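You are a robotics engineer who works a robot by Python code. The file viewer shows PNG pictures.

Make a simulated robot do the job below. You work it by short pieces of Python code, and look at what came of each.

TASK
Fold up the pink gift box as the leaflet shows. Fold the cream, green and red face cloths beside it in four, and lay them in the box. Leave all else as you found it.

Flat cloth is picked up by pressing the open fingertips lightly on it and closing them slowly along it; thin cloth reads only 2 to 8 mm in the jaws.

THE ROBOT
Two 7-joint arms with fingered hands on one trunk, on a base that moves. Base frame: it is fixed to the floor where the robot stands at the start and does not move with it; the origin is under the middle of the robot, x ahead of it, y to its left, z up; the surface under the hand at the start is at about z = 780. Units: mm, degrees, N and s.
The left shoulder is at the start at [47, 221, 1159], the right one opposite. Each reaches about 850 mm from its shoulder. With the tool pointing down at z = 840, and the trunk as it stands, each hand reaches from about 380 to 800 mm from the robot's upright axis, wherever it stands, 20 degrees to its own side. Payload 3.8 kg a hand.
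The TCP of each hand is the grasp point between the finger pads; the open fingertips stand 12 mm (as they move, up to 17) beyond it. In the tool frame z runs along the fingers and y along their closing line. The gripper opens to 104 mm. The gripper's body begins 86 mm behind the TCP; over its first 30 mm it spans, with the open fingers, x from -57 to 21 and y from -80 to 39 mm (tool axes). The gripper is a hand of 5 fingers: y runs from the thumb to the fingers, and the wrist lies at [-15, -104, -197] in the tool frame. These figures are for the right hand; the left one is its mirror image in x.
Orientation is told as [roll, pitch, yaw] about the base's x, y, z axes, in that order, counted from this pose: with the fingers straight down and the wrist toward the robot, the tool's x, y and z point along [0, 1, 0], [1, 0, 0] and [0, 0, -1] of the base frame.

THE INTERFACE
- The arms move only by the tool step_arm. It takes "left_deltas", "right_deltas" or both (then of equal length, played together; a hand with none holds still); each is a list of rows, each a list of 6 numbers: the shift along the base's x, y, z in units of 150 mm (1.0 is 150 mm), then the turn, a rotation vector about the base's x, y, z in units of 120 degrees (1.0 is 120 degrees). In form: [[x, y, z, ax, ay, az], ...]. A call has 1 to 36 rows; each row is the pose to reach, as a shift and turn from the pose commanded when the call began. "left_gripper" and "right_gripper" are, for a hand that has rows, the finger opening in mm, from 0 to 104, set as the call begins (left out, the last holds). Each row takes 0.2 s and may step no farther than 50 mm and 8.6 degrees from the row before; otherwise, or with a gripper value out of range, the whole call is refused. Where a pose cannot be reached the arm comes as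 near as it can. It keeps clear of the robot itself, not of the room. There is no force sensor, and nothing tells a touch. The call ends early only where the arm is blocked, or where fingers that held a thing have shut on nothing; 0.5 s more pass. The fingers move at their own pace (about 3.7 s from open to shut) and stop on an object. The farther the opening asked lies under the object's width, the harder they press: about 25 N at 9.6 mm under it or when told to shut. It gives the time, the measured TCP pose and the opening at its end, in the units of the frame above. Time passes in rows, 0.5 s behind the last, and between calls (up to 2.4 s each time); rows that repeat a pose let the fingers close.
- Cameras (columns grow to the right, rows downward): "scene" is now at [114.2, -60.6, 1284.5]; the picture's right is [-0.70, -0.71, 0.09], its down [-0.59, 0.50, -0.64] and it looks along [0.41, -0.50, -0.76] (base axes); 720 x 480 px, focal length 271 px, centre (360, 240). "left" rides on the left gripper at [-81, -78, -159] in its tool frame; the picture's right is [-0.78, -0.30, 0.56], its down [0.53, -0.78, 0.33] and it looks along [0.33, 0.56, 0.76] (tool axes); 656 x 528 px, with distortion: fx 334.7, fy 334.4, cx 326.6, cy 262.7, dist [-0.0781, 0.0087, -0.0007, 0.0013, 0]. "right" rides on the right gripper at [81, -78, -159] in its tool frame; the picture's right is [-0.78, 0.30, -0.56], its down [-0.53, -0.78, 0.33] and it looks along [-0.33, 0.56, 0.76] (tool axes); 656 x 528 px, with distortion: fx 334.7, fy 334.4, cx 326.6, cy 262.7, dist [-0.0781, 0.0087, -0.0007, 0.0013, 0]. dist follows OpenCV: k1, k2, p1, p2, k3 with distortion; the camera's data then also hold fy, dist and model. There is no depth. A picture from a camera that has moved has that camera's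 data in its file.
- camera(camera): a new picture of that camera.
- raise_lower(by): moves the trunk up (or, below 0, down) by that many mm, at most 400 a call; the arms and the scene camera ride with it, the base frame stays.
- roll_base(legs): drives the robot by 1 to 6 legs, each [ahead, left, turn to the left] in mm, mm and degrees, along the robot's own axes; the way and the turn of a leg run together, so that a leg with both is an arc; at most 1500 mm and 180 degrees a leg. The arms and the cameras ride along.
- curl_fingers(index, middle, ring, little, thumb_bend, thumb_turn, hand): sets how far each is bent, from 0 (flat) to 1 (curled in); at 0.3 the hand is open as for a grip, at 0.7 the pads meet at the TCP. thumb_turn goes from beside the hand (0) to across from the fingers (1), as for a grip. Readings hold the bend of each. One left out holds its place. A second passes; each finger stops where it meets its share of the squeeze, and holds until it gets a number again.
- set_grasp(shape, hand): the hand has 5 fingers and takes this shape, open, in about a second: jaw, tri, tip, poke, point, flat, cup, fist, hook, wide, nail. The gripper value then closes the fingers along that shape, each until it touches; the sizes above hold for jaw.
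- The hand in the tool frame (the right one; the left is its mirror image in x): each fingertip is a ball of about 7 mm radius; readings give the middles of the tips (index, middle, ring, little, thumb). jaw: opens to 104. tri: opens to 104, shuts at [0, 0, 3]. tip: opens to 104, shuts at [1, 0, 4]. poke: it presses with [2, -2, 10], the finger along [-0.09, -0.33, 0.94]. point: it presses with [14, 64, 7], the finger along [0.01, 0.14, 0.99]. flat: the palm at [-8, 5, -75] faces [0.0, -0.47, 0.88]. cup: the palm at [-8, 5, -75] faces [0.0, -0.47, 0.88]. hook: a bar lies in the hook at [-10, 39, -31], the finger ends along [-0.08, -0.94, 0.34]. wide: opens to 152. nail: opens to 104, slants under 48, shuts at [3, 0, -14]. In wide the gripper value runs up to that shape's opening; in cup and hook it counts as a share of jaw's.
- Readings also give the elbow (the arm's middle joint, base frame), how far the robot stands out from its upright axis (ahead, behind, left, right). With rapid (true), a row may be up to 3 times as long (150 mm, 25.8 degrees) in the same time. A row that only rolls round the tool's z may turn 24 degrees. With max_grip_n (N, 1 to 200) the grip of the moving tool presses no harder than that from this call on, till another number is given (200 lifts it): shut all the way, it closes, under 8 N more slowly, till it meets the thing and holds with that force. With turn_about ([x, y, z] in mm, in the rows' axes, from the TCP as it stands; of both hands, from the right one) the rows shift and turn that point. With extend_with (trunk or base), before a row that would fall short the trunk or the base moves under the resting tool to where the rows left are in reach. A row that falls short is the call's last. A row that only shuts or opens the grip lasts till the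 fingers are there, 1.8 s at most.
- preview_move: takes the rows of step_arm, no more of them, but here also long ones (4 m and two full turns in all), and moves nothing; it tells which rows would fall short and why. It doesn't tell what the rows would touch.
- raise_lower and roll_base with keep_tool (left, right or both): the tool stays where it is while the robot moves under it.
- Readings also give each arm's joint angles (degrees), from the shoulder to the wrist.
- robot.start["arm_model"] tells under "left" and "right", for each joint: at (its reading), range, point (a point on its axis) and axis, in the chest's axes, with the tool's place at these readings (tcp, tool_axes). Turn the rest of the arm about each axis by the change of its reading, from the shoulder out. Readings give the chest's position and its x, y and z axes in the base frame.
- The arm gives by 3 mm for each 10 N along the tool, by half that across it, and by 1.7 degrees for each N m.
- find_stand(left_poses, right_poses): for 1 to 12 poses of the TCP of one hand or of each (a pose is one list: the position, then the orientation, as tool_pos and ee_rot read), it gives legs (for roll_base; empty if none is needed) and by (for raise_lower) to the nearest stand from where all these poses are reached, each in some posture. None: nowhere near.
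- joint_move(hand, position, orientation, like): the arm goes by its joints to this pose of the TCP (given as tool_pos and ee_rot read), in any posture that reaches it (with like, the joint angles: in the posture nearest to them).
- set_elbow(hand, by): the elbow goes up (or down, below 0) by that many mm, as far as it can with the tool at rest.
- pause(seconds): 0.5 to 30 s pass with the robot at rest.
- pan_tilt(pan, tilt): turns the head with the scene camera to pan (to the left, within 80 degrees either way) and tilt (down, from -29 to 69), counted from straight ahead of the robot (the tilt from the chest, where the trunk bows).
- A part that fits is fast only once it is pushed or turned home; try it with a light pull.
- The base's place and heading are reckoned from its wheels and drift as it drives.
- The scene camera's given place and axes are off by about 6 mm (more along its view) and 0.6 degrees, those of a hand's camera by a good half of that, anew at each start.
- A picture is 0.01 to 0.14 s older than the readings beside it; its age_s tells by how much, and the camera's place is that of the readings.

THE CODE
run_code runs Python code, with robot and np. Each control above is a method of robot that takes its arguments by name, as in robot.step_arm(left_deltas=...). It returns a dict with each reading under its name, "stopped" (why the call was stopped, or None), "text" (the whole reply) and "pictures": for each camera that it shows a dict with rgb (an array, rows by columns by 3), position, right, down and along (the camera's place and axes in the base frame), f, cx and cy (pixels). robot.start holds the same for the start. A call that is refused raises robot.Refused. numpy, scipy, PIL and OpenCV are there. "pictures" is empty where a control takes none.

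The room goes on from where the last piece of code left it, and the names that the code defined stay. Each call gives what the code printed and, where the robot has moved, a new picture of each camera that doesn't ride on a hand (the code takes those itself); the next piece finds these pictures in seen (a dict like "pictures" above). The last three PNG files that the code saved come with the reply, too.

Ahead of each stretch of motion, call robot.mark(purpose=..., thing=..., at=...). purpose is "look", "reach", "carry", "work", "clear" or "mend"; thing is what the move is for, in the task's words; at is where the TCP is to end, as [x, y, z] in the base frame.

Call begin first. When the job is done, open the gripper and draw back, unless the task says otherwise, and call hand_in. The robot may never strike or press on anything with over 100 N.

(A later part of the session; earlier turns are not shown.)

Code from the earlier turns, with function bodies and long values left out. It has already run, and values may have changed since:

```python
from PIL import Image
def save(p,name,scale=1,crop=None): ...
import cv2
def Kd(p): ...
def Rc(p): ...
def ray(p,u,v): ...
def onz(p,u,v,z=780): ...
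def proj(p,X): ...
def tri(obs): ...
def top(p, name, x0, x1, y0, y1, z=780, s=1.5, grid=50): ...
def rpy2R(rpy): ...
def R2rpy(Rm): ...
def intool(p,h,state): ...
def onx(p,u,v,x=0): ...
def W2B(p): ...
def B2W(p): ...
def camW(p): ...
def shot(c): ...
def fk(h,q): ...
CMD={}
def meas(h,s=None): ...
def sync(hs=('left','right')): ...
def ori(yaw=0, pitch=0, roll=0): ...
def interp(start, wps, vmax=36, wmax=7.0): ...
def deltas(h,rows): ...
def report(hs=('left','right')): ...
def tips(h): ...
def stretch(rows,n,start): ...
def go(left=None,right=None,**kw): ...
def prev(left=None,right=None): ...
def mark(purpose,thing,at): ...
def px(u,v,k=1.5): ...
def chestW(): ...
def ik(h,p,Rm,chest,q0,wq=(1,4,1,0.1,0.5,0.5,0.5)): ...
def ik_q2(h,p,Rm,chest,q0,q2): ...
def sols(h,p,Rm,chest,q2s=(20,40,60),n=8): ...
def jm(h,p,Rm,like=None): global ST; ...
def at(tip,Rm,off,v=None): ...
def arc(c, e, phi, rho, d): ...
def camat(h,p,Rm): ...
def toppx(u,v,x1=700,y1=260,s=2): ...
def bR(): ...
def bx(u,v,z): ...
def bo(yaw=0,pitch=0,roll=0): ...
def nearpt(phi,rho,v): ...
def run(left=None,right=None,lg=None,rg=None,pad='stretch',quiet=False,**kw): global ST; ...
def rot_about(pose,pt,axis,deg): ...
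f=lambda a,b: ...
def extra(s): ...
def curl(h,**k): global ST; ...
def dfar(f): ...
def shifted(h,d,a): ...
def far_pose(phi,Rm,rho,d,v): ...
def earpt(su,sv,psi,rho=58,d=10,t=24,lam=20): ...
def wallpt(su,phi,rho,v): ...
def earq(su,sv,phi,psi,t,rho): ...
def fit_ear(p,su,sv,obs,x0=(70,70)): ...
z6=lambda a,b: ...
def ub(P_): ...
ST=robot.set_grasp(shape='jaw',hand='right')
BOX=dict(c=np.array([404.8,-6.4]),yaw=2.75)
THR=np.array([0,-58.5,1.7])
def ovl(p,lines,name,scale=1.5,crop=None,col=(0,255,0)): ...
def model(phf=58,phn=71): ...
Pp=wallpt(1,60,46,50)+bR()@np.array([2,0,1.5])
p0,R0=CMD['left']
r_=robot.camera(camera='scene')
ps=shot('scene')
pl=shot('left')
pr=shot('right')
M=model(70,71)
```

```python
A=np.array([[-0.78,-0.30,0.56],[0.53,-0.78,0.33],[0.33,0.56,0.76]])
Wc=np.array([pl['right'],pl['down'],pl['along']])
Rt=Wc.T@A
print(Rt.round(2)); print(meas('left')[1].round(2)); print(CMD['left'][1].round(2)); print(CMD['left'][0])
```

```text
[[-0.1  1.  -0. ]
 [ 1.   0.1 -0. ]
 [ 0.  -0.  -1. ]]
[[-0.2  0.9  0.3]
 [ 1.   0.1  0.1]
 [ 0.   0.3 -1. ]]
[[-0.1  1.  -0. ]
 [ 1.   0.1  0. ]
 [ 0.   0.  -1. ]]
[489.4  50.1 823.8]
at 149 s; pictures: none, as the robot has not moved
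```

```python
R0=np.array([[0,1,0],[1,0,0],[0,0,-1.]])
sync();report()
print(tips('left').round(0))
# slots
for nm,p,pts in (('r',pr,[(192,584),(263,609),(0,510),(60,534)]),('l',pl,[(441,679),(460,760)])):
    for q in pts: print(nm,q,onz(p,*px(*q),783).round(1))
ts=lambda u,v:(200+(u+.5)/2.5-.5,200+(v+.5)/2.5-.5)
for q in [(549,214),(560,243),(581,300),(591,336),(260,254),(261,284),(262,347),(263,388),(697,178),(772,329),(93,258)]: print('s',q,onz(ps,*ts(*q),783).round(1))
```

```text
left W [490.7  49.8 830.6] rpy [0.3 0.4 7.4] err [0. 0. 0.] rot [0. 0. 0.] w 0.0 q [22.6, 12.3, -39.4, 101.8, -5.9, -83.7, 48.0] elb [146.6 263.4 954.9]
right W [ 508.3 -158.2  910.9] rpy [  0.4 -34.5  92.2] err [0. 0. 0.] rot [0. 0. 0.] w 96.1 q [53.8, 42.6, -56.8, 62.4, 136.3, -76.9, -96.0] elb [ 214.3 -402.8 1084.9]
t 146.2 stopped None
[[497.  45. 826.]
 [494.  61. 827.]
 [492.  77. 829.]
 [496.  94. 843.]
 [476.  48. 827.]]
r (192, 584) [ 440.9 -150.7  783. ]
r (263, 609) [ 475. -146.  783.]
r (0, 510) [ 361.  -161.4  783. ]
r (60, 534) [ 384.5 -158.2  783. ]
l (441, 679) [431.8 129.  783. ]
l (460, 760) [397.7 125.3 783. ]
s (549, 214) [ 475.1 -149.1  783. ]
s (560, 243) [ 442.9 -154.5  783. ]
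s (581, 300) [ 385.4 -163.7  783. ]
s (591, 336) [ 352.5 -166.2  783. ]
s (260, 254) [433.6 128.1 783. ]
s (261, 284) [403.2 123.2 783. ]
s (262, 347) [345.3 114.9 783. ]
s (263, 388) [311.4 109.7 783. ]
s (697, 178) [ 516.7 -306.9  783. ]
s (772, 329) [ 357.4 -323.8  783. ]
s (93, 258) [430.7 283.1 783. ]
at 149 s; pictures: none, as the robot has not moved
```

```python
BOX['c']=np.array([392.,-17.5]);BOX['yaw']=8.7
def tobox(pose): return (ub(pose[0])+[0,0,783],bR().T@pose[1])
def frombox(pb): return (bx(*pb[0]),bR()@pb[1])
hb=tobox(CMD['left'])
hb2=rot_about(hb,np.array([86.5,0,782.5]),(0,1,0),-21)
print(hb[0],hb2[0])
BOX['c']=np.array([413.,-10.]);BOX['yaw']=0.
tgt=frombox(hb2)
mark('work','pink gift box (far long wall)',tgt[0])
go(left=[(tgt[0]+[0,0,0.5],tgt[1],8),(tgt[0]+[0,0,-2],tgt[1])])
print(tips('left').round(0))
ps=shot('scene'); pl=shot('left'); pr=shot('right')
M=model(90,71)
ovl(ps,M,'s.png',2.5,(200,200,560,400));ovl(pl,M,'l.png');ovl(pr,M,'r.png')
```

```text
[107.7  51.6 830.6] [ 89.1  51.6 835. ]
left W [500.9  41.8 835.7] rpy [  0.7 -20.2  -1.3] err [-1.2  0.2  2.7] rot [-0.1  0.4  0.1] w 1.6 q [16.0, 19.4, -45.0, 106.8, -22.0, -63.3, 54.2] elb [111.5 297.3 950.1]
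t 150.7 stopped None
[[505.  35. 833.]
 [504.  53. 836.]
 [503.  69. 837.]
 [502.  84. 849.]
 [491.  41. 830.]]
at 151 s; pictures: scene, s.png, l.png, r.png
```

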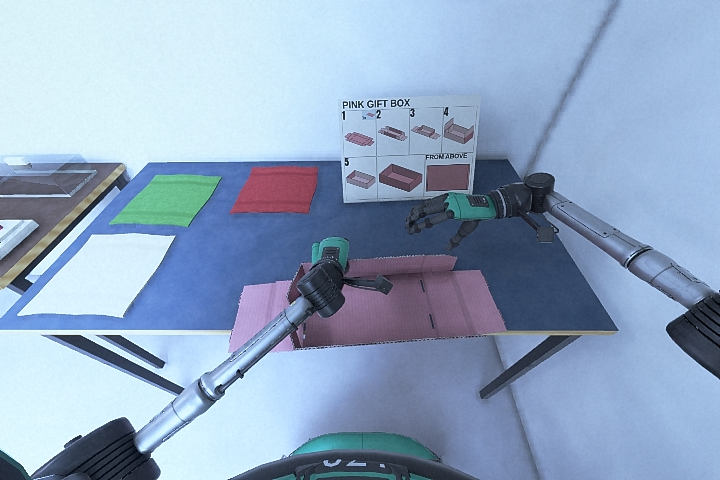

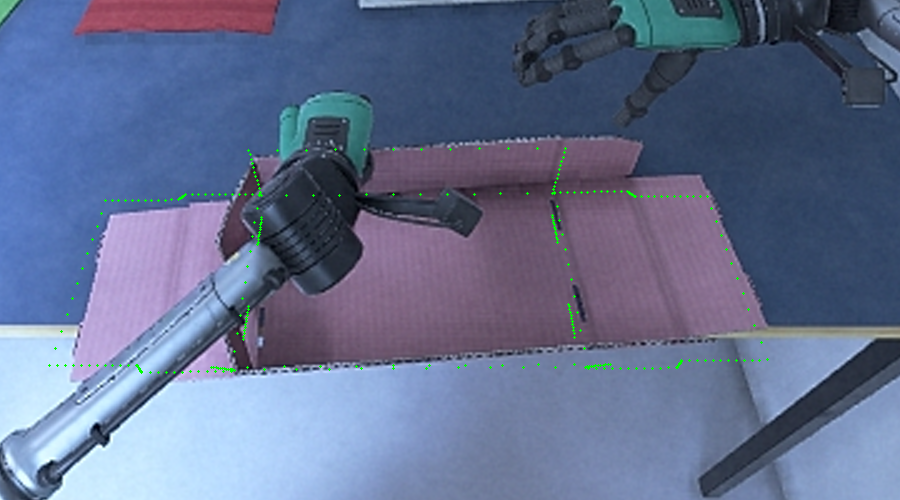

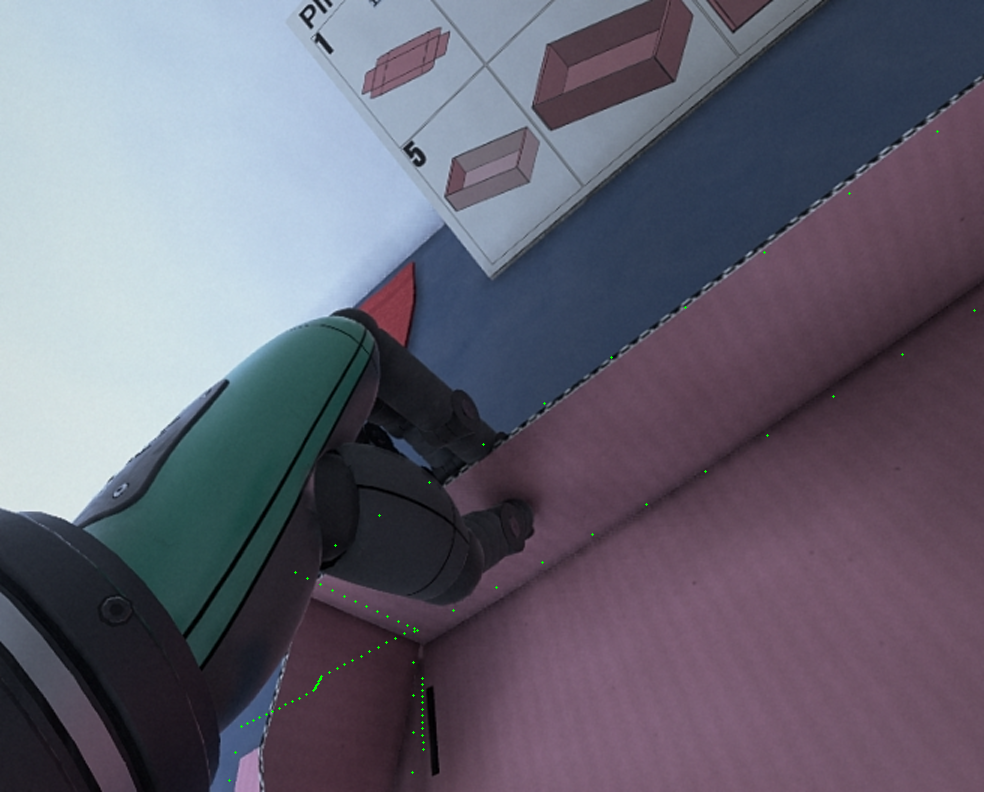

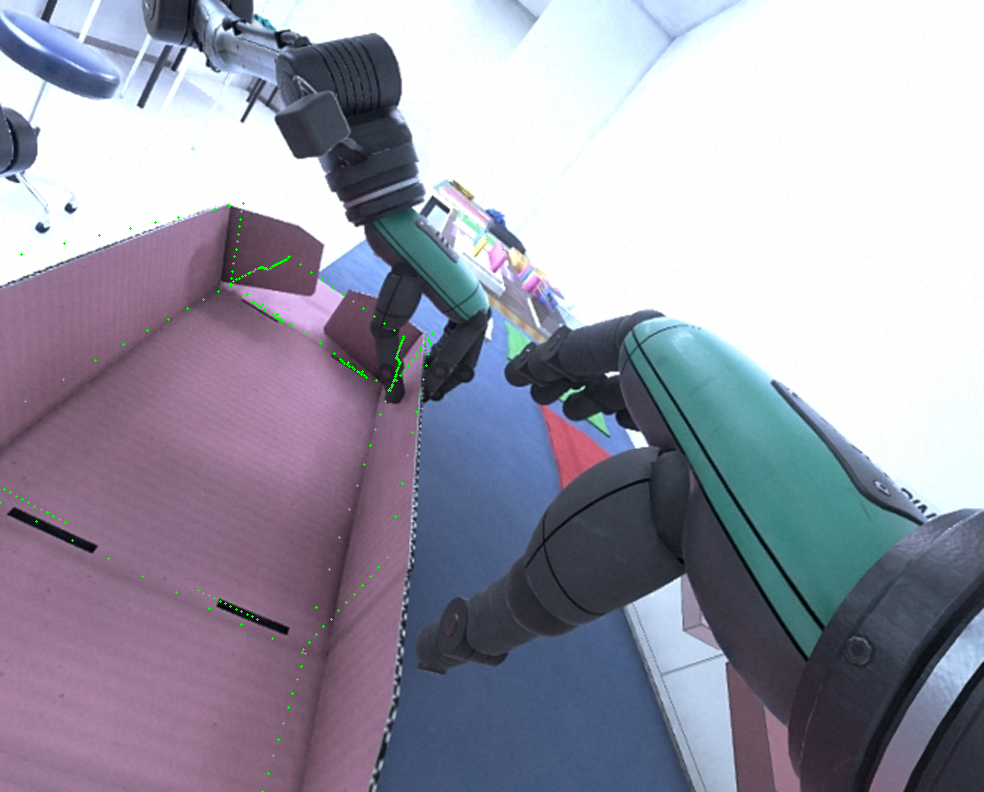

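```python
ps=shot('scene'); pl=shot('left'); pr=shot('right')
def slots(p,crop=None,thr=45):
    g=p['rgb'].max(2); m=(g<thr).astype(np.uint8)
    n,lab,st,cen=cv2.connectedComponentsWithStats(m)
    out=[]
    for i in range(1,n):
        if st[i,4]<12: continue
        ys,xs=np.nonzero(lab==i)
        if len(xs)>2500: continue
        P=np.array([onz(p,x,y,783) for x,y in zip(xs,ys)])[:,:2]
        if not np.isfinite(P).all(): continue
        c=P.mean(0);w,v=np.linalg.eigh(np.cov((P-c).T));e=v[:,1]*np.sign(v[0,1])
        t=(P-c)@e;L=t.max()-t.min();s=(P-c)@v[:,0];Wd=s.max()-s.min()
        if 22<L<42 and Wd<9: out.append((c+e*(t.max()+t.min())/2,L,Wd,np.degrees(np.arctan2(e[1],e[0]))))
    return out
for nm,p,thr in (('l',pl,28),('r',pr,45),('s',ps,60)):
    for o in slots(p,thr=thr): print(nm,o[0].round(1),np.round(o[1:],1))
```

```text
l [529.  116.8] [ 29.7   5.6 -44.7]
l [450.7 126.3] [35.3  4.4  4.2]
r [ 381.2 -158.3] [34.8  3.9  3.7]
r [ 472.2 -152.4] [34.6  3.9  3.9]
s [ 786.8 -414.8] [40.   6.7 -4.6]
s [533.5  30.2] [41.8  8.1 -6.2]
s [536.9 113.4] [ 22.9   3.6 -48.9]
s [ 509.1 -105.7] [ 25.8   3.  -85.7]
s [ 510.5 -134.7] [ 23.4   4.1 -84.5]
s [484.7 -71.5] [31.2  8.7 44.6]
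s [394.3 119.3] [ 23.2   6.  -25. ]
at 153 s; pictures: none, as the robot has not moved
```

```python
BOX['c']=np.array([417.,-13.7]);BOX['yaw']=3.9
Re=bo(88,-42,0)
E=lambda psi,d=10,t=28,rho=58:earpt(1,-1,psi,rho=rho,d=d,t=t,lam=2)
print(tips('right')[4].round(0),E(0,24,80).round(0),E(0,24).round(0))
w=[at(E(0,26,88),Re,THR),at(E(0,24,28),Re,THR,25)]
mark('reach','pink gift box (far right ear)',w[-1][0])
go(right=w,left=[(CMD['left'][0]+[0,0,-1.5],CMD['left'][1])],quiet=True)
w=[at(E(psi),Re,THR,20) for psi in (0,18,36,54,72,90,108,126,144)]
mark('work','pink gift box (far right ear)',w[-1][0])
go(right=w);report(['left'])
ps=shot('scene'); pl=shot('left'); pr=shot('right')
M=model(88,71)
ovl(ps,M,'s.png',2.5,(200,200,560,400));ovl(pl,M,'l.png');ovl(pr,M,'r.png')
```

```text
[ 509. -205.  876.] [ 544. -210.  862.] [ 542. -210.  810.]
PREVIEW: right hand would fall short: row 5 (row 5: the arm is stretched; short by 16.0 mm and 0.0 degrees; the last pose is in reach with the trunk moved by -100.0 mm; with extend_with the robot looks for a place from which the rows are in reach)
left fingertips at the last pose, as now bent (base frame): [[492.0, -121.0, 828.0], [497.0, -104.0, 832.0], [500.0, -88.0, 832.0], [505.0, -73.0, 845.0], [481.0, -110.0, 825.0]]
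right fingertips at the last pose, as now bent (base frame): [[470.0, -280.0, 888.0], [487.0, -283.0, 889.0], [502.0, -291.0, 891.0], [513.0, -308.0, 904.0], [452.0, -366.0, 810.0]]
Traceback (most recent call last):
  File "code92", line 7, in <module>
    go(right=w,left=[(CMD['left'][0]+[0,0,-1.5],CMD['left'][1])],quiet=True)
    ~~^^^^^^^^^^^^^^^^^^^^^^^^^^^^^^^^^^^^^^^^^^^^^^^^^^^^^^^^^^^^^^^^^^^^^^
  File "code8", line 90, in go
    return run(left=interp(CMD['left'],left) if left else None,right=interp(CMD['right'],right) if right else None,**kw)
  File "code35", line 16, in run
    print('PREVIEW:',pv);raise RuntimeError('not moved')
                         ^^^^^^^^^^^^^^^^^^^^^^^^^^^^^^^
RuntimeError: not moved
at 154 s; pictures: scene
```

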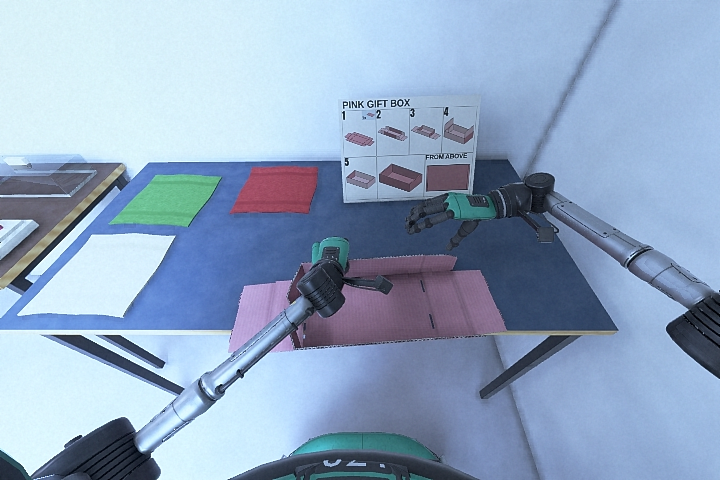

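```python
Re=bo(70,-42,0)
w=[at(E(0,28,88),bo(74,-40,0),THR),at(E(0,26,30),Re,THR,25)]
w2=[at(E(psi),bo(70+16*min(1,psi/110),-42,0),THR,20) for psi in (0,18,36,54,72,90,108,126,144)]
prev(right=w+w2)
mark('reach','pink gift box (far right ear)',w[-1][0])
go(right=w,left=[(CMD['left'][0]+[0,0,-1.5],CMD['left'][1])],quiet=True)
mark('work','pink gift box (far right ear)',w2[-1][0])
go(right=w2);report(['left'])
ps=shot('scene'); pl=shot('left'); pr=shot('right')
M=model(88,71)
ovl(ps,M,'s.png',2.5,(200,200,560,400));ovl(pl,M,'l.png');ovl(pr,M,'r.png')
```

```text
every row is in reach
right fingertips at the last pose, as now bent (base frame): [[433.0, -169.0, 890.0], [449.0, -172.0, 891.0], [465.0, -180.0, 893.0], [475.0, -199.0, 906.0], [411.0, -254.0, 813.0]]
right W [470.1 -73.3 854.3] rpy [ -0.  -41.8  90.1] err [0.6 0.2 1.4] rot [-0.2  0.   0.2] w 95.2 q [39.7, 36.4, -51.3, 68.6, 135.2, -66.5, -100.9] elb [ 187.4 -377.9 1031.1]
t 161.3 stopped None
left W [501.7  41.1 835.2] rpy [  0.8 -20.3  -1.7] err [-0.3 -0.4  3.7] rot [ 0.   0.3 -0.3] w 1.7 q [16.0, 19.4, -45.1, 106.6, -22.0, -63.0, 54.2] elb [112.6 297.8 949.9]
t 161.3 stopped None
at 162 s; pictures: scene, s.png, l.png, r.png
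```

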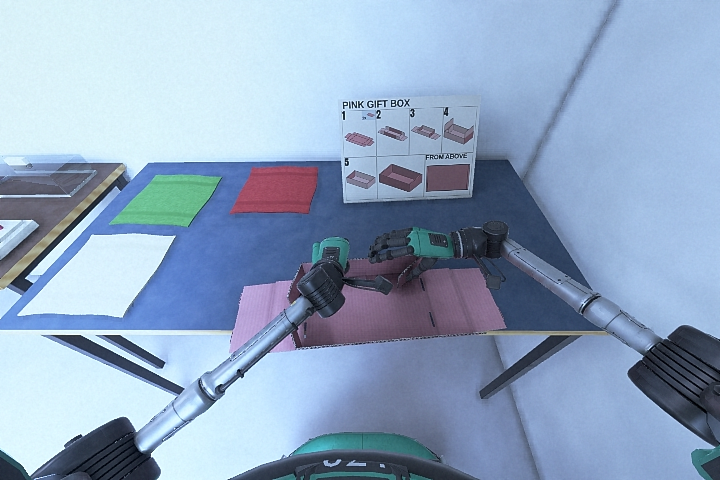

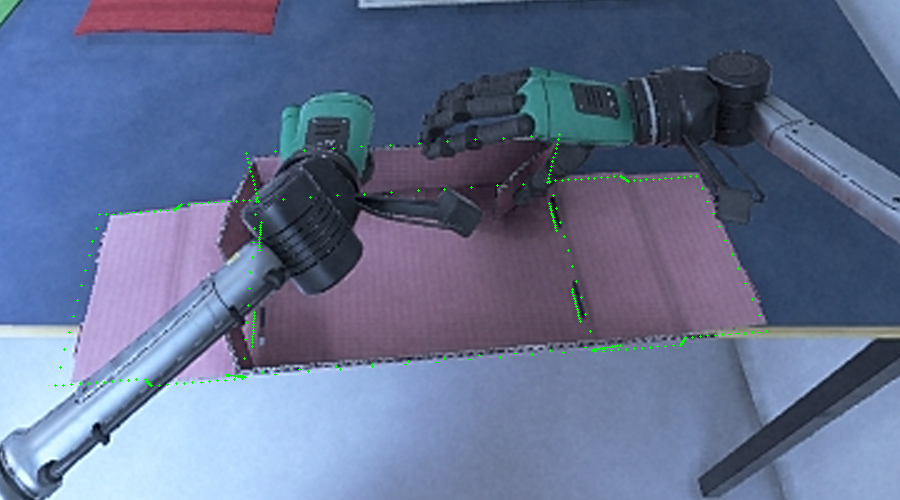

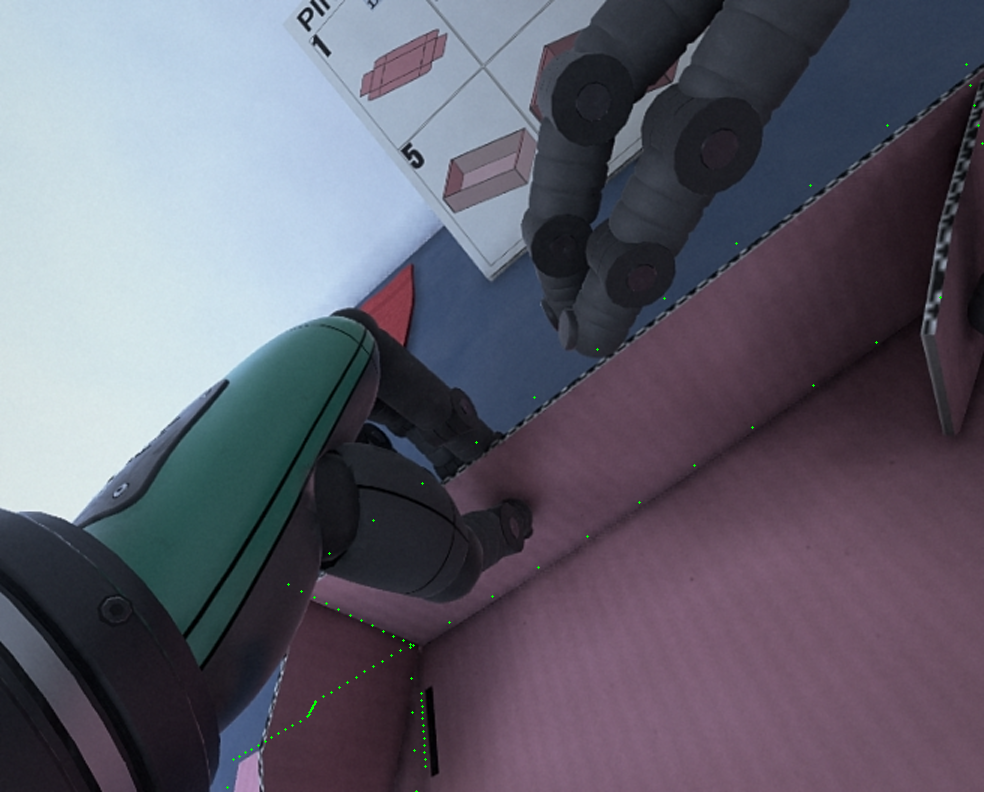

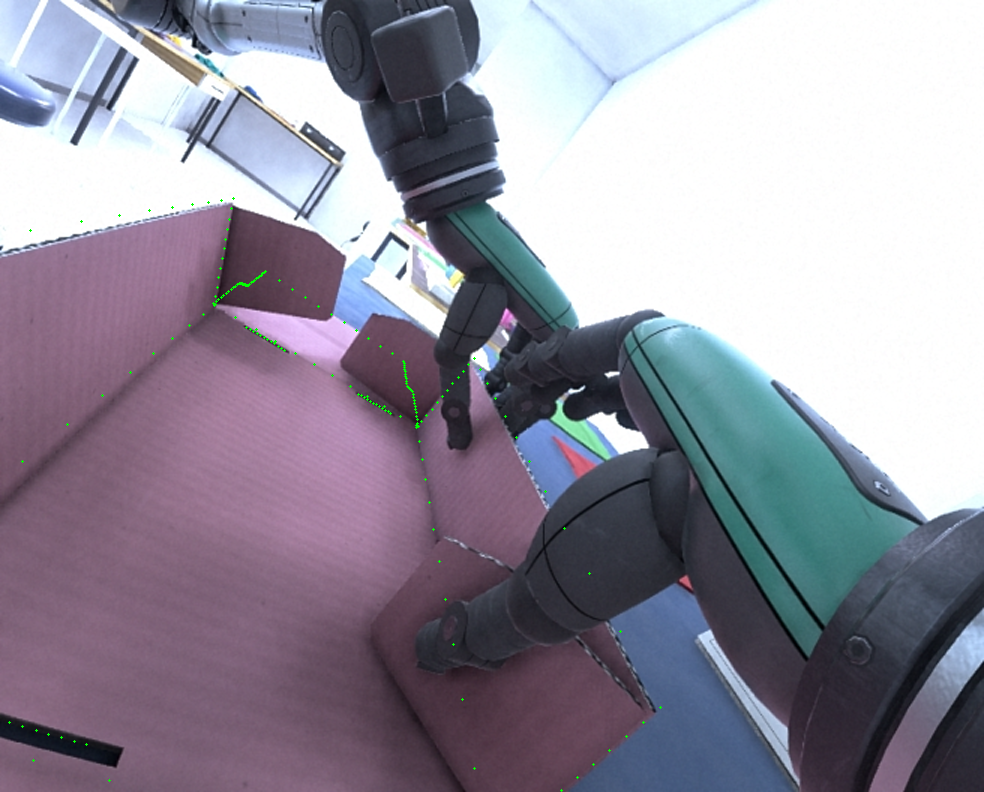

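```python
Rn=bo(80,-42,0)
N=lambda psi,d=10,t=21,rho=58,lam=10:earpt(-1,-1,psi,rho=rho,d=d,t=t,lam=lam)
w=[at(E(112,14),bo(86,-42,0),THR,25),at(bx(0,-195,809),bo(83,-42,0),THR),at(bx(-85,-250,805),Rn,THR),at(bx(-116,-246,802),Rn,THR),at(N(0,24,20,lam=19),Rn,THR,25)]
w2=[at(N(psi,lam=8+12*max(0,psi-40)/110,t=21),bo(80+4*psi/150,-42,0),THR,20) for psi in (0,18,36,54,72,90,108,126,141,152)]
prev(right=w+w2)
mark('reach','pink gift box (near right ear)',w[-1][0])
go(right=w,quiet=True)
mark('work','pink gift box (near right ear)',w2[-1][0])
go(right=w2);report(['left'])
ps=shot('scene'); pl=shot('left'); pr=shot('right')
M=model(88,71)
ovl(ps,M,'s.png',2.5,(200,200,560,400));ovl(pl,M,'l.png');ovl(pr,M,'r.png')
```

```text
every row is in reach
right fingertips at the last pose, as now bent (base frame): [[335.0, -139.0, 893.0], [351.0, -143.0, 894.0], [366.0, -152.0, 896.0], [376.0, -170.0, 909.0], [311.0, -222.0, 818.0]]
right W [365.7 -74.9 856.7] rpy [ -0.3 -42.2  88.2] err [0.2 0.3 1.1] rot [ 0.2 -0.2  0. ] w 97.5 q [12.6, 45.6, -33.5, 97.3, 126.4, -58.6, -95.5] elb [  83.1 -418.7 1012.1]
t 168.9 stopped None
left W [502.3  42.  835. ] rpy [  0.8 -20.4  -1.5] err [0.3 0.4 3.5] rot [ 0.   0.2 -0.1] w 1.6 q [16.1, 19.4, -45.0, 106.5, -22.0, -63.0, 54.2] elb [112.6 297.8 949.9]
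t 168.9 stopped None
at 169 s; pictures: scene, s.png, l.png, r.png
```

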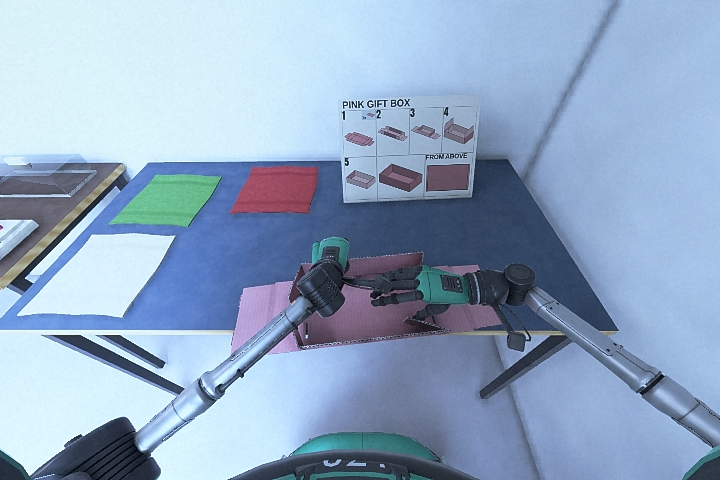

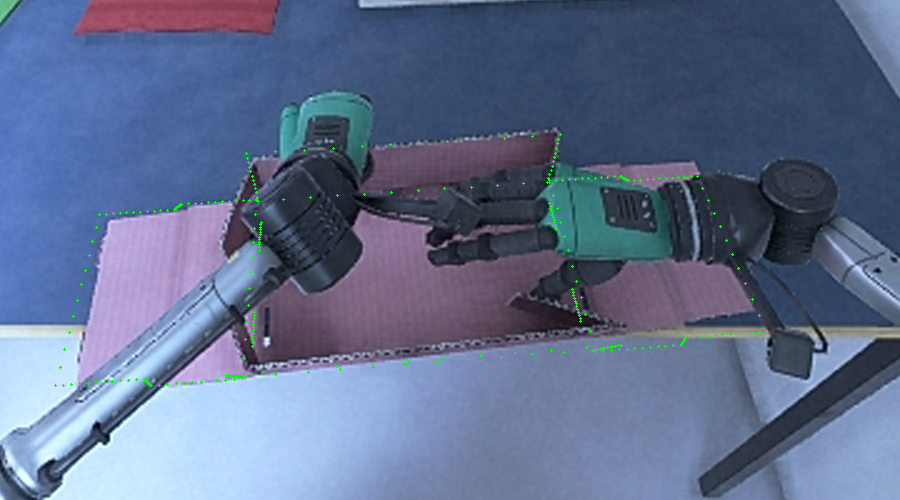

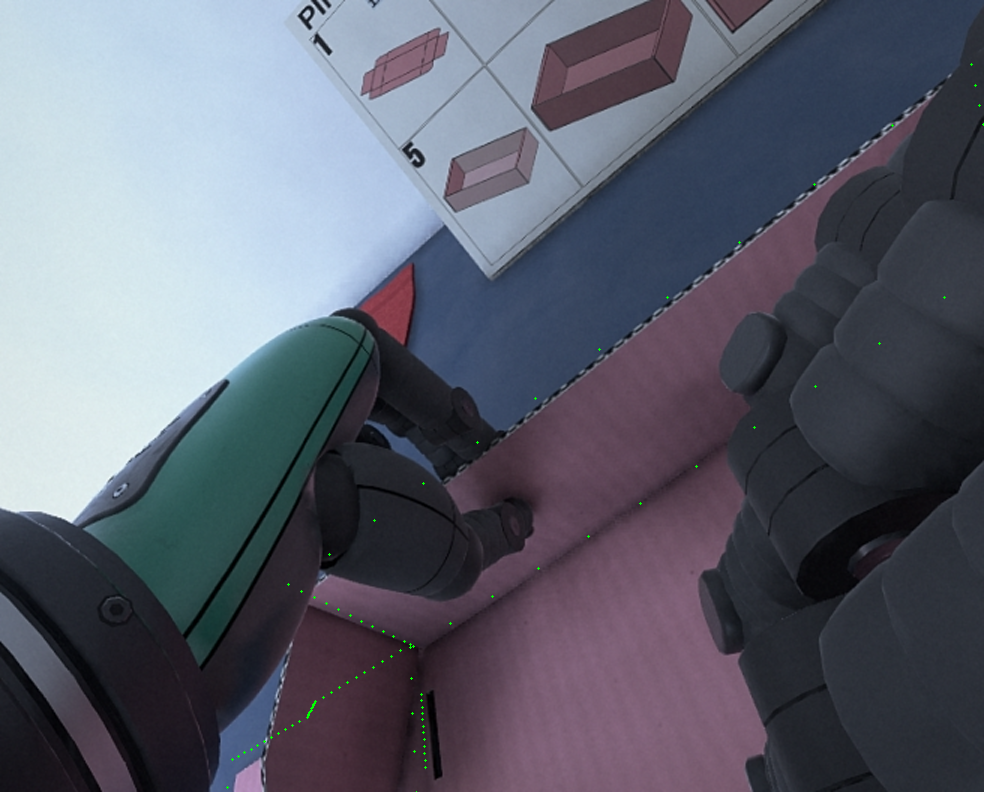

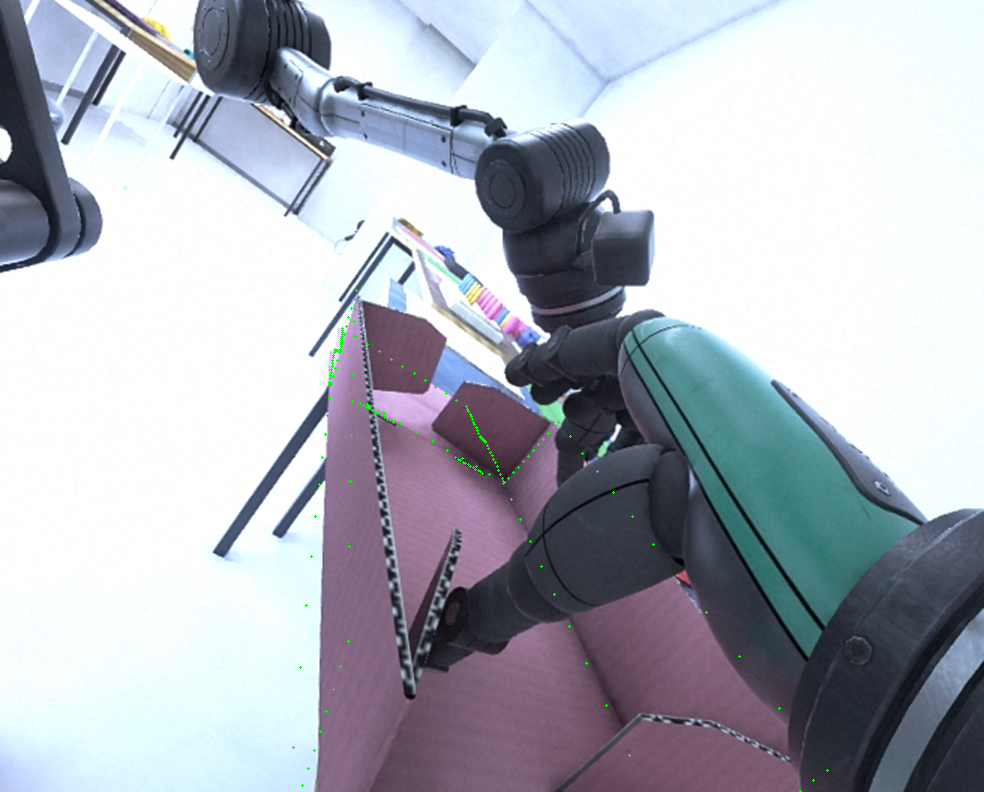

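```python
Rs=ori(76,-48,0)
w=[at(N(112,14,21,lam=16),bo(83,-42,0),THR,25),at(bx(-52,-200,808),bo(80,-43,0),THR)]
mark('clear','pink gift box (near right ear)',w[-1][0])
go(right=w,rg=66,quiet=True)
print(ST['right_fingertips'],ST['right_gripper_width'])
TH66=np.array([0,-39.5,3.0])
pv_=tips('left')[[0,1,4]].mean(0);print(pv_)
pL=rot_about(CMD['left'],np.array([498,41,0.]),(0,0,1),-9.0)
up=np.array([0,0,4.5])
w=[at((336,-335,812),Rs,TH66)]
mark('work','pink gift box (turn its right end flap over the table edge)',pL[0])
go(left=[(CMD['left'][0]+up,CMD['left'][1])]+[(rot_about(CMD['left'],np.array([498,41,0.]),(0,0,1),a)[0]+up,rot_about(CMD['left'],np.array([498,41,0.]),(0,0,1),a)[1]) for a in (-2,-4.5,-7,-9)],right=w)
print(tips('right').round(0),ST['right_fingertips'])
ps=shot('scene'); pl=shot('left'); pr=shot('right')
for nm,p,thr in (('l',pl,28),('r',pr,45)):
    for o in slots(p,thr=thr): print(nm,o[0].round(1),np.round(o[1:],1))
BOX['c']=np.array([410.,-8]);BOX['yaw']=-2.5
M=model(88,71)
ovl(ps,M,'s.png',2.5,(200,200,560,400));ovl(pl,M,'l.png');ovl(pr,M,'r.png')
```

```text
[[5.7, 37.8, 3.9], [-11.2, 38.6, 3.5], [-28.6, 40.2, 0.5], [-41.8, 40.6, -11.6], [-0.6, -39.1, 3.2]] 64.5
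[501.3  43.  832. ]
left W [501.2  41.1 836.4] rpy [  0.7 -20.4 -10.2] err [-0.9  0.2  0.4] rot [-0.1  0.2  0.2] w 1.0 q [17.8, 25.4, -46.1, 108.3, -13.2, -56.4, 49.7] elb [118.3 325.8 963. ]
right W [ 343.  -311.9  844.4] rpy [ -0.2 -48.1  76. ] err [ 1.1 -0.4  1. ] rot [ 0.1 -0.2 -0.1] w 67.2 q [-8.3, 52.9, -3.9, 76.8, 143.5, -83.7, -112.9] elb [  17.2 -453.4 1043.1]
t 171.9 stopped None
[[ 345. -282.  871.]
 [ 360. -286.  873.]
 [ 377. -292.  874.]
 [ 388. -304.  882.]
 [ 337. -337.  812.]] [[5.8, 40.0, 4.0], [-10.2, 40.7, 3.3], [-28.6, 40.2, 0.5], [-41.8, 40.6, -11.6], [-0.1, -41.4, 2.1]]
l [452.1 125. ] [32.6  4.3  6. ]
r [ 389.8 -325.9] [40.4  4.1 -0.4]
at 172 s; pictures: scene, s.png, l.png, r.png
```

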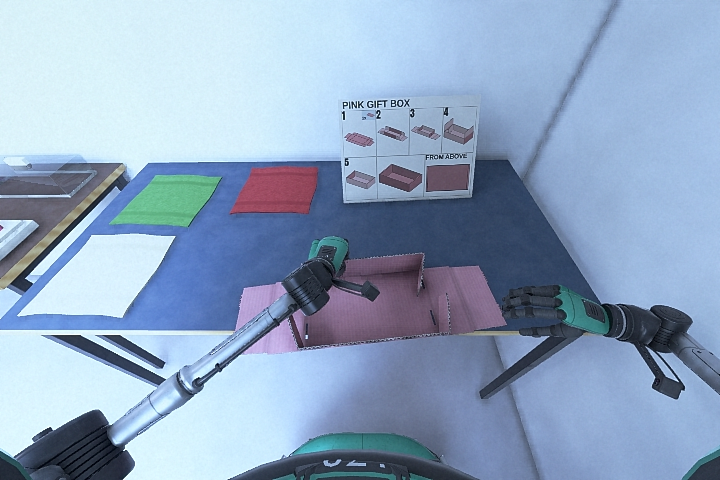

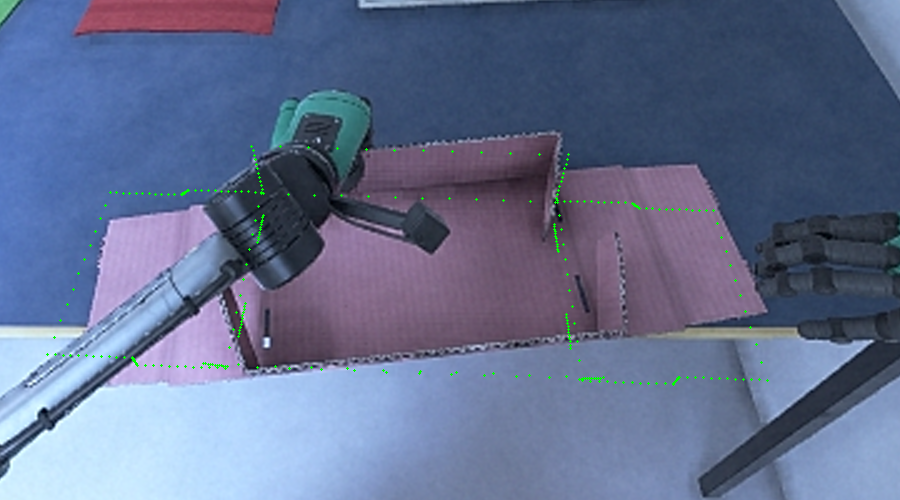

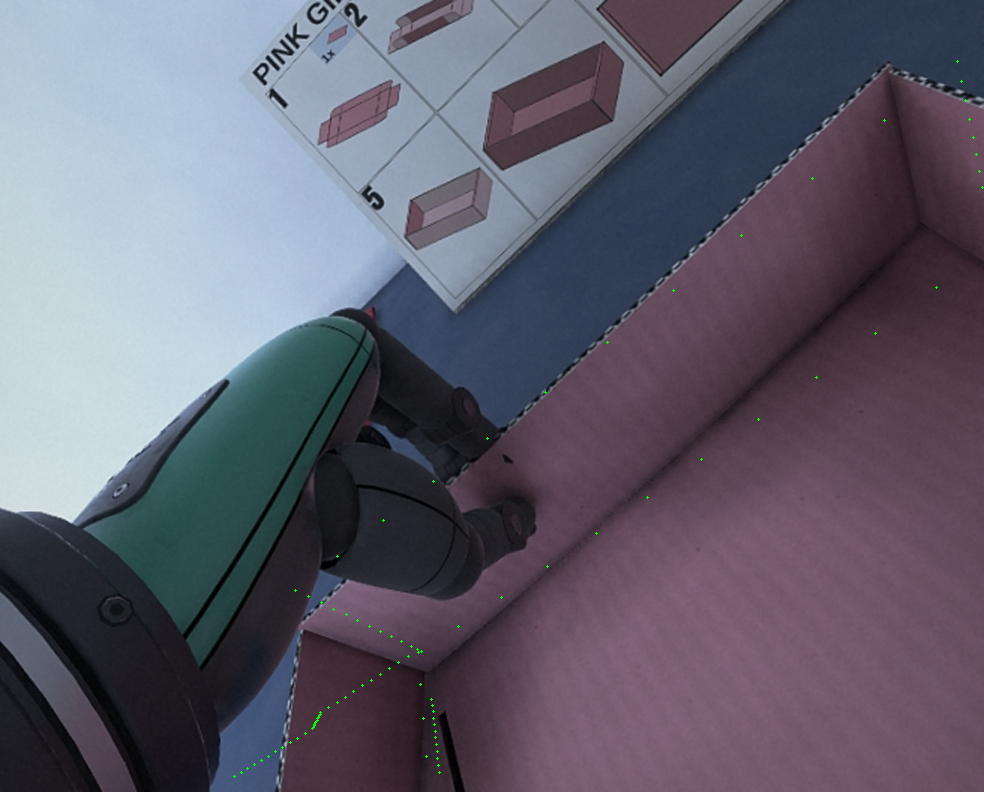

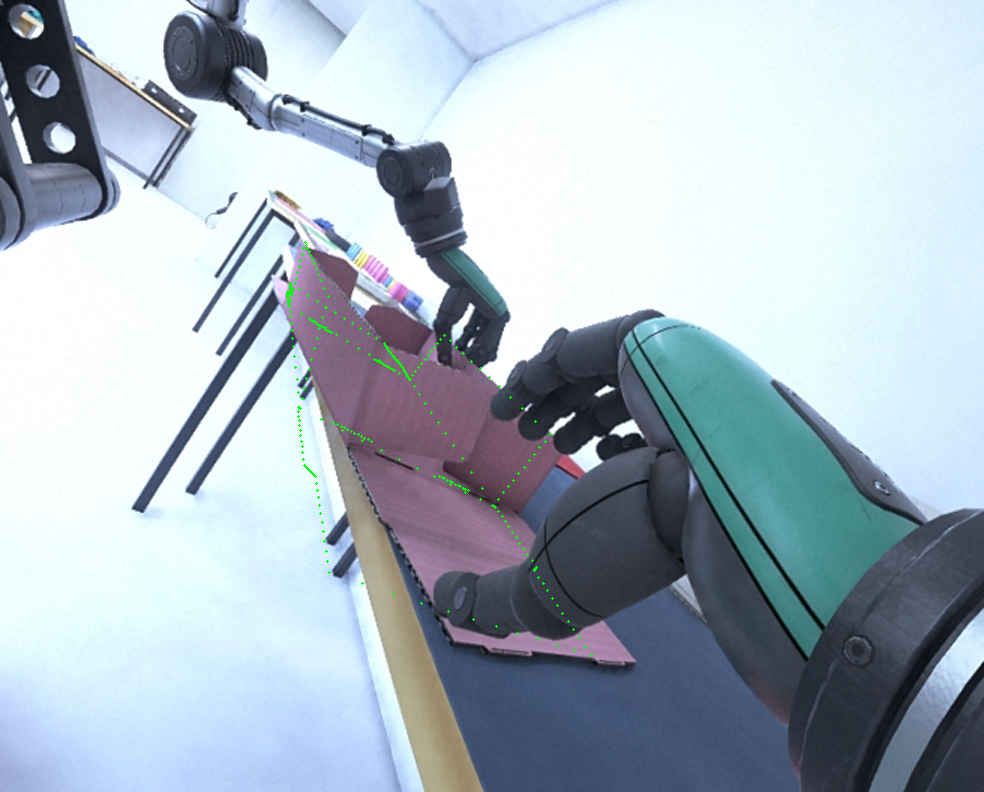

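```python
TH66=np.array([0,-40.5,2.7])
print(tips('left').round(0))
Rq=ori(72,-42,0)
w=[at((470,-250,850),ori(72,-44,0),TH66),at((540,-175,850),Rq,TH66),at((540,-128,843),Rq,TH66)]
w2=[at((499,-128,843),Rq,TH66,11)]
prev(right=w+w2)
mark('mend','pink gift box (swing its right end over the table edge)',w2[-1][0])
go(right=w+w2)
ps=shot('scene'); pl=shot('left'); pr=shot('right')
for nm,p,thr in (('l',pl,28),('r',pr,45)):
    for o in slots(p,thr=thr): print(nm,o[0].round(1),np.round(o[1:],1))
M=model(88,71)
ovl(ps,M,'s.png',2.5,(200,200,560,400));ovl(pl,M,'l.png');ovl(pr,M,'r.png')
```

```text
[[507.  33. 834.]
 [505.  51. 836.]
 [505.  69. 837.]
 [506.  83. 848.]
 [492.  41. 829.]]
every row is in reach
right fingertips at the last pose, as now bent (base frame): [[467.0, -222.0, 897.0], [480.0, -232.0, 897.0], [493.0, -243.0, 900.0], [500.0, -258.0, 909.0], [436.0, -275.0, 843.0]]
right W [ 508.9 -100.9  873.1] rpy [ -0.1 -42.1  72.1] err [1.2 0.2 1. ] rot [ 0.1 -0.1  0. ] w 62.7 q [25.2, 34.5, -28.7, 79.0, 119.7, -55.9, -88.4] elb [ 140.6 -376.  1000. ]
t 175.2 stopped None
l [598.2  87. ] [24.8  6.7 79.9]
l [463.4 131.3] [35.1  4.  -2.5]
l [683.5 700. ] [34.4  3.  56.4]
r [466.7 137.6] [33.3  3.  -1.6]
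r [509.7 156.3] [24.7  6.2 64.6]
r [882.4   8.3] [29.5  4.2 16.1]
at 175 s; pictures: scene, s.png, l.png, r.png
```

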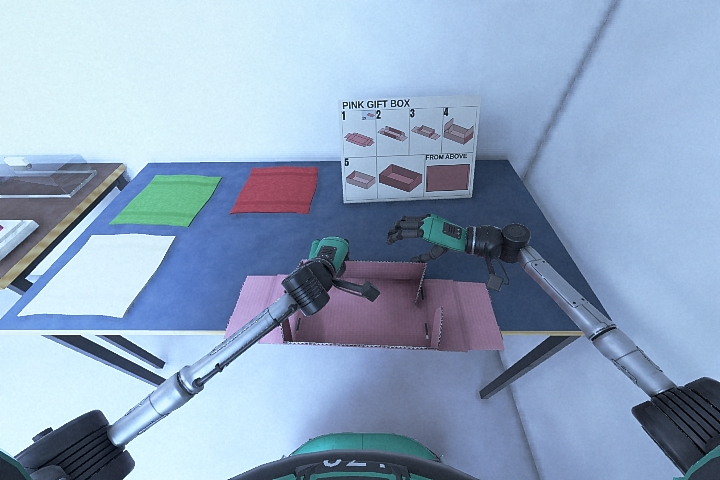

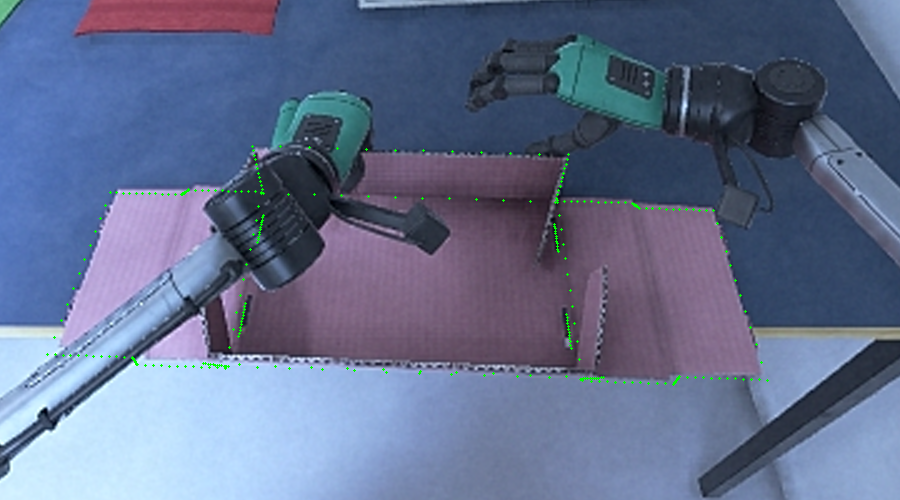

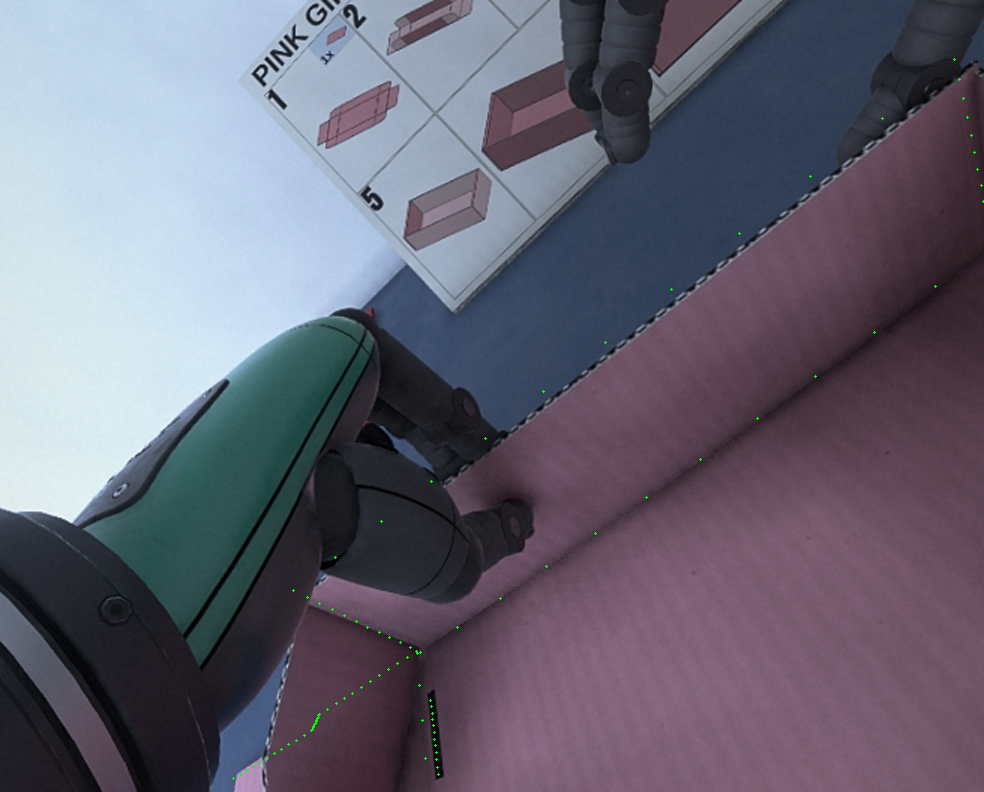

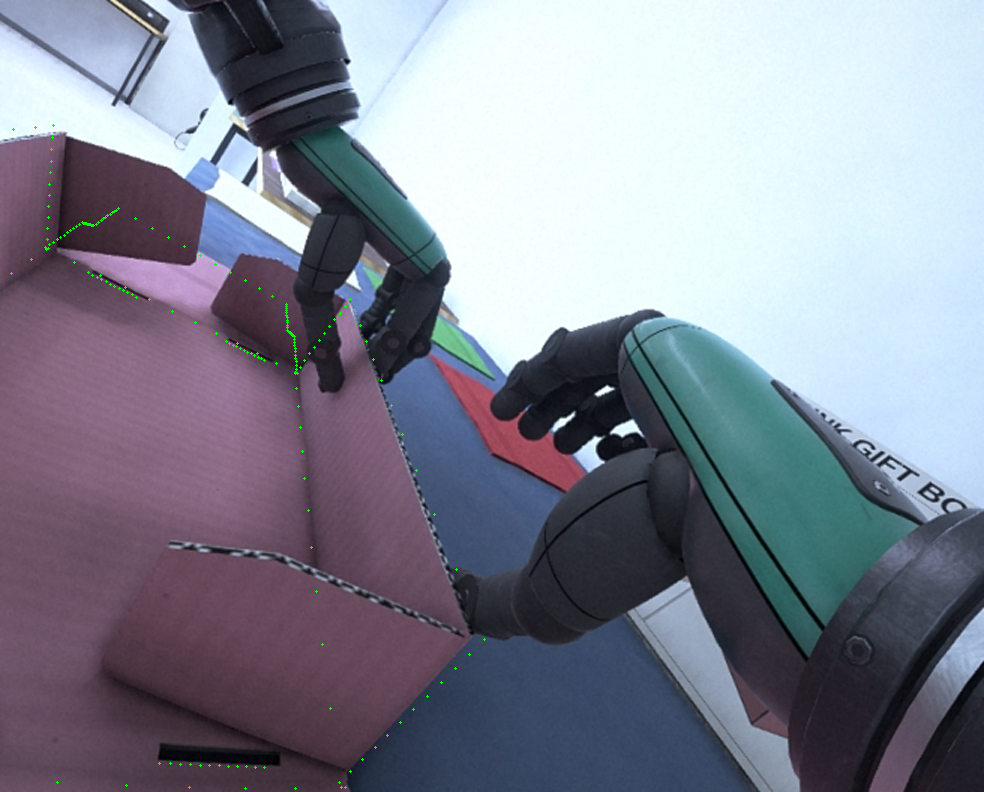

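```python
BOX['c']=np.array([411.,-7]);BOX['yaw']=-2.5
Rs=ori(76,-48,0)
dn=(CMD['left'][0]+[0,0,-5],CMD['left'][1])
w=[at((499,-128,843),Rq,TH66),at((499,-128,843),Rq,TH66),at((503,-185,848),Rq,TH66,30),at((385,-315,820),ori(75,-46,0),TH66),at((334,-330,795),Rs,TH66),at((333,-326,758),Rs,TH66,20)]
prev(right=w)
mark('reach','pink gift box (right end flap)',w[-1][0])
go(left=[dn],right=w,pad='hold');print(tips('right').round(0))
ps=shot('scene'); pl=shot('left'); pr=shot('right')
M=model(88,71)+[[(360,-600,780),(360,200,780)]]
ovl(ps,M,'s.png',2.5,(240,200,600,400));ovl(pr,M,'r.png')
```

```text
every row is in reach
right fingertips at the last pose, as now bent (base frame): [[241.0, -363.0, 818.0], [256.0, -372.0, 818.0], [269.0, -382.0, 821.0], [276.0, -397.0, 829.0], [217.0, -412.0, 760.0]]
left W [501.5  40.6 834.6] rpy [  0.7 -20.6 -10.6] err [-0.6 -0.3  3.6] rot [-0.1  0.  -0.2] w 2.0 q [17.8, 25.4, -46.1, 107.9, -13.3, -55.7, 49.6] elb [117.7 326.7 961.9]
right W [ 339.8 -301.9  790.6] rpy [ -0.1 -48.1  76.1] err [ 0.8 -0.2  0.7] rot [ 0.1 -0.1  0. ] w 67.6 q [-1.9, 46.5, -9.3, 66.4, 138.3, -86.8, -118.1] elb [  34.2 -430.3 1016.1]
t 178.2 stopped None
[[ 341. -272.  818.]
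 [ 357. -276.  819.]
 [ 374. -282.  820.]
 [ 385. -294.  829.]
 [ 333. -326.  758.]]
at 178 s; pictures: scene, s.png, r.png
```

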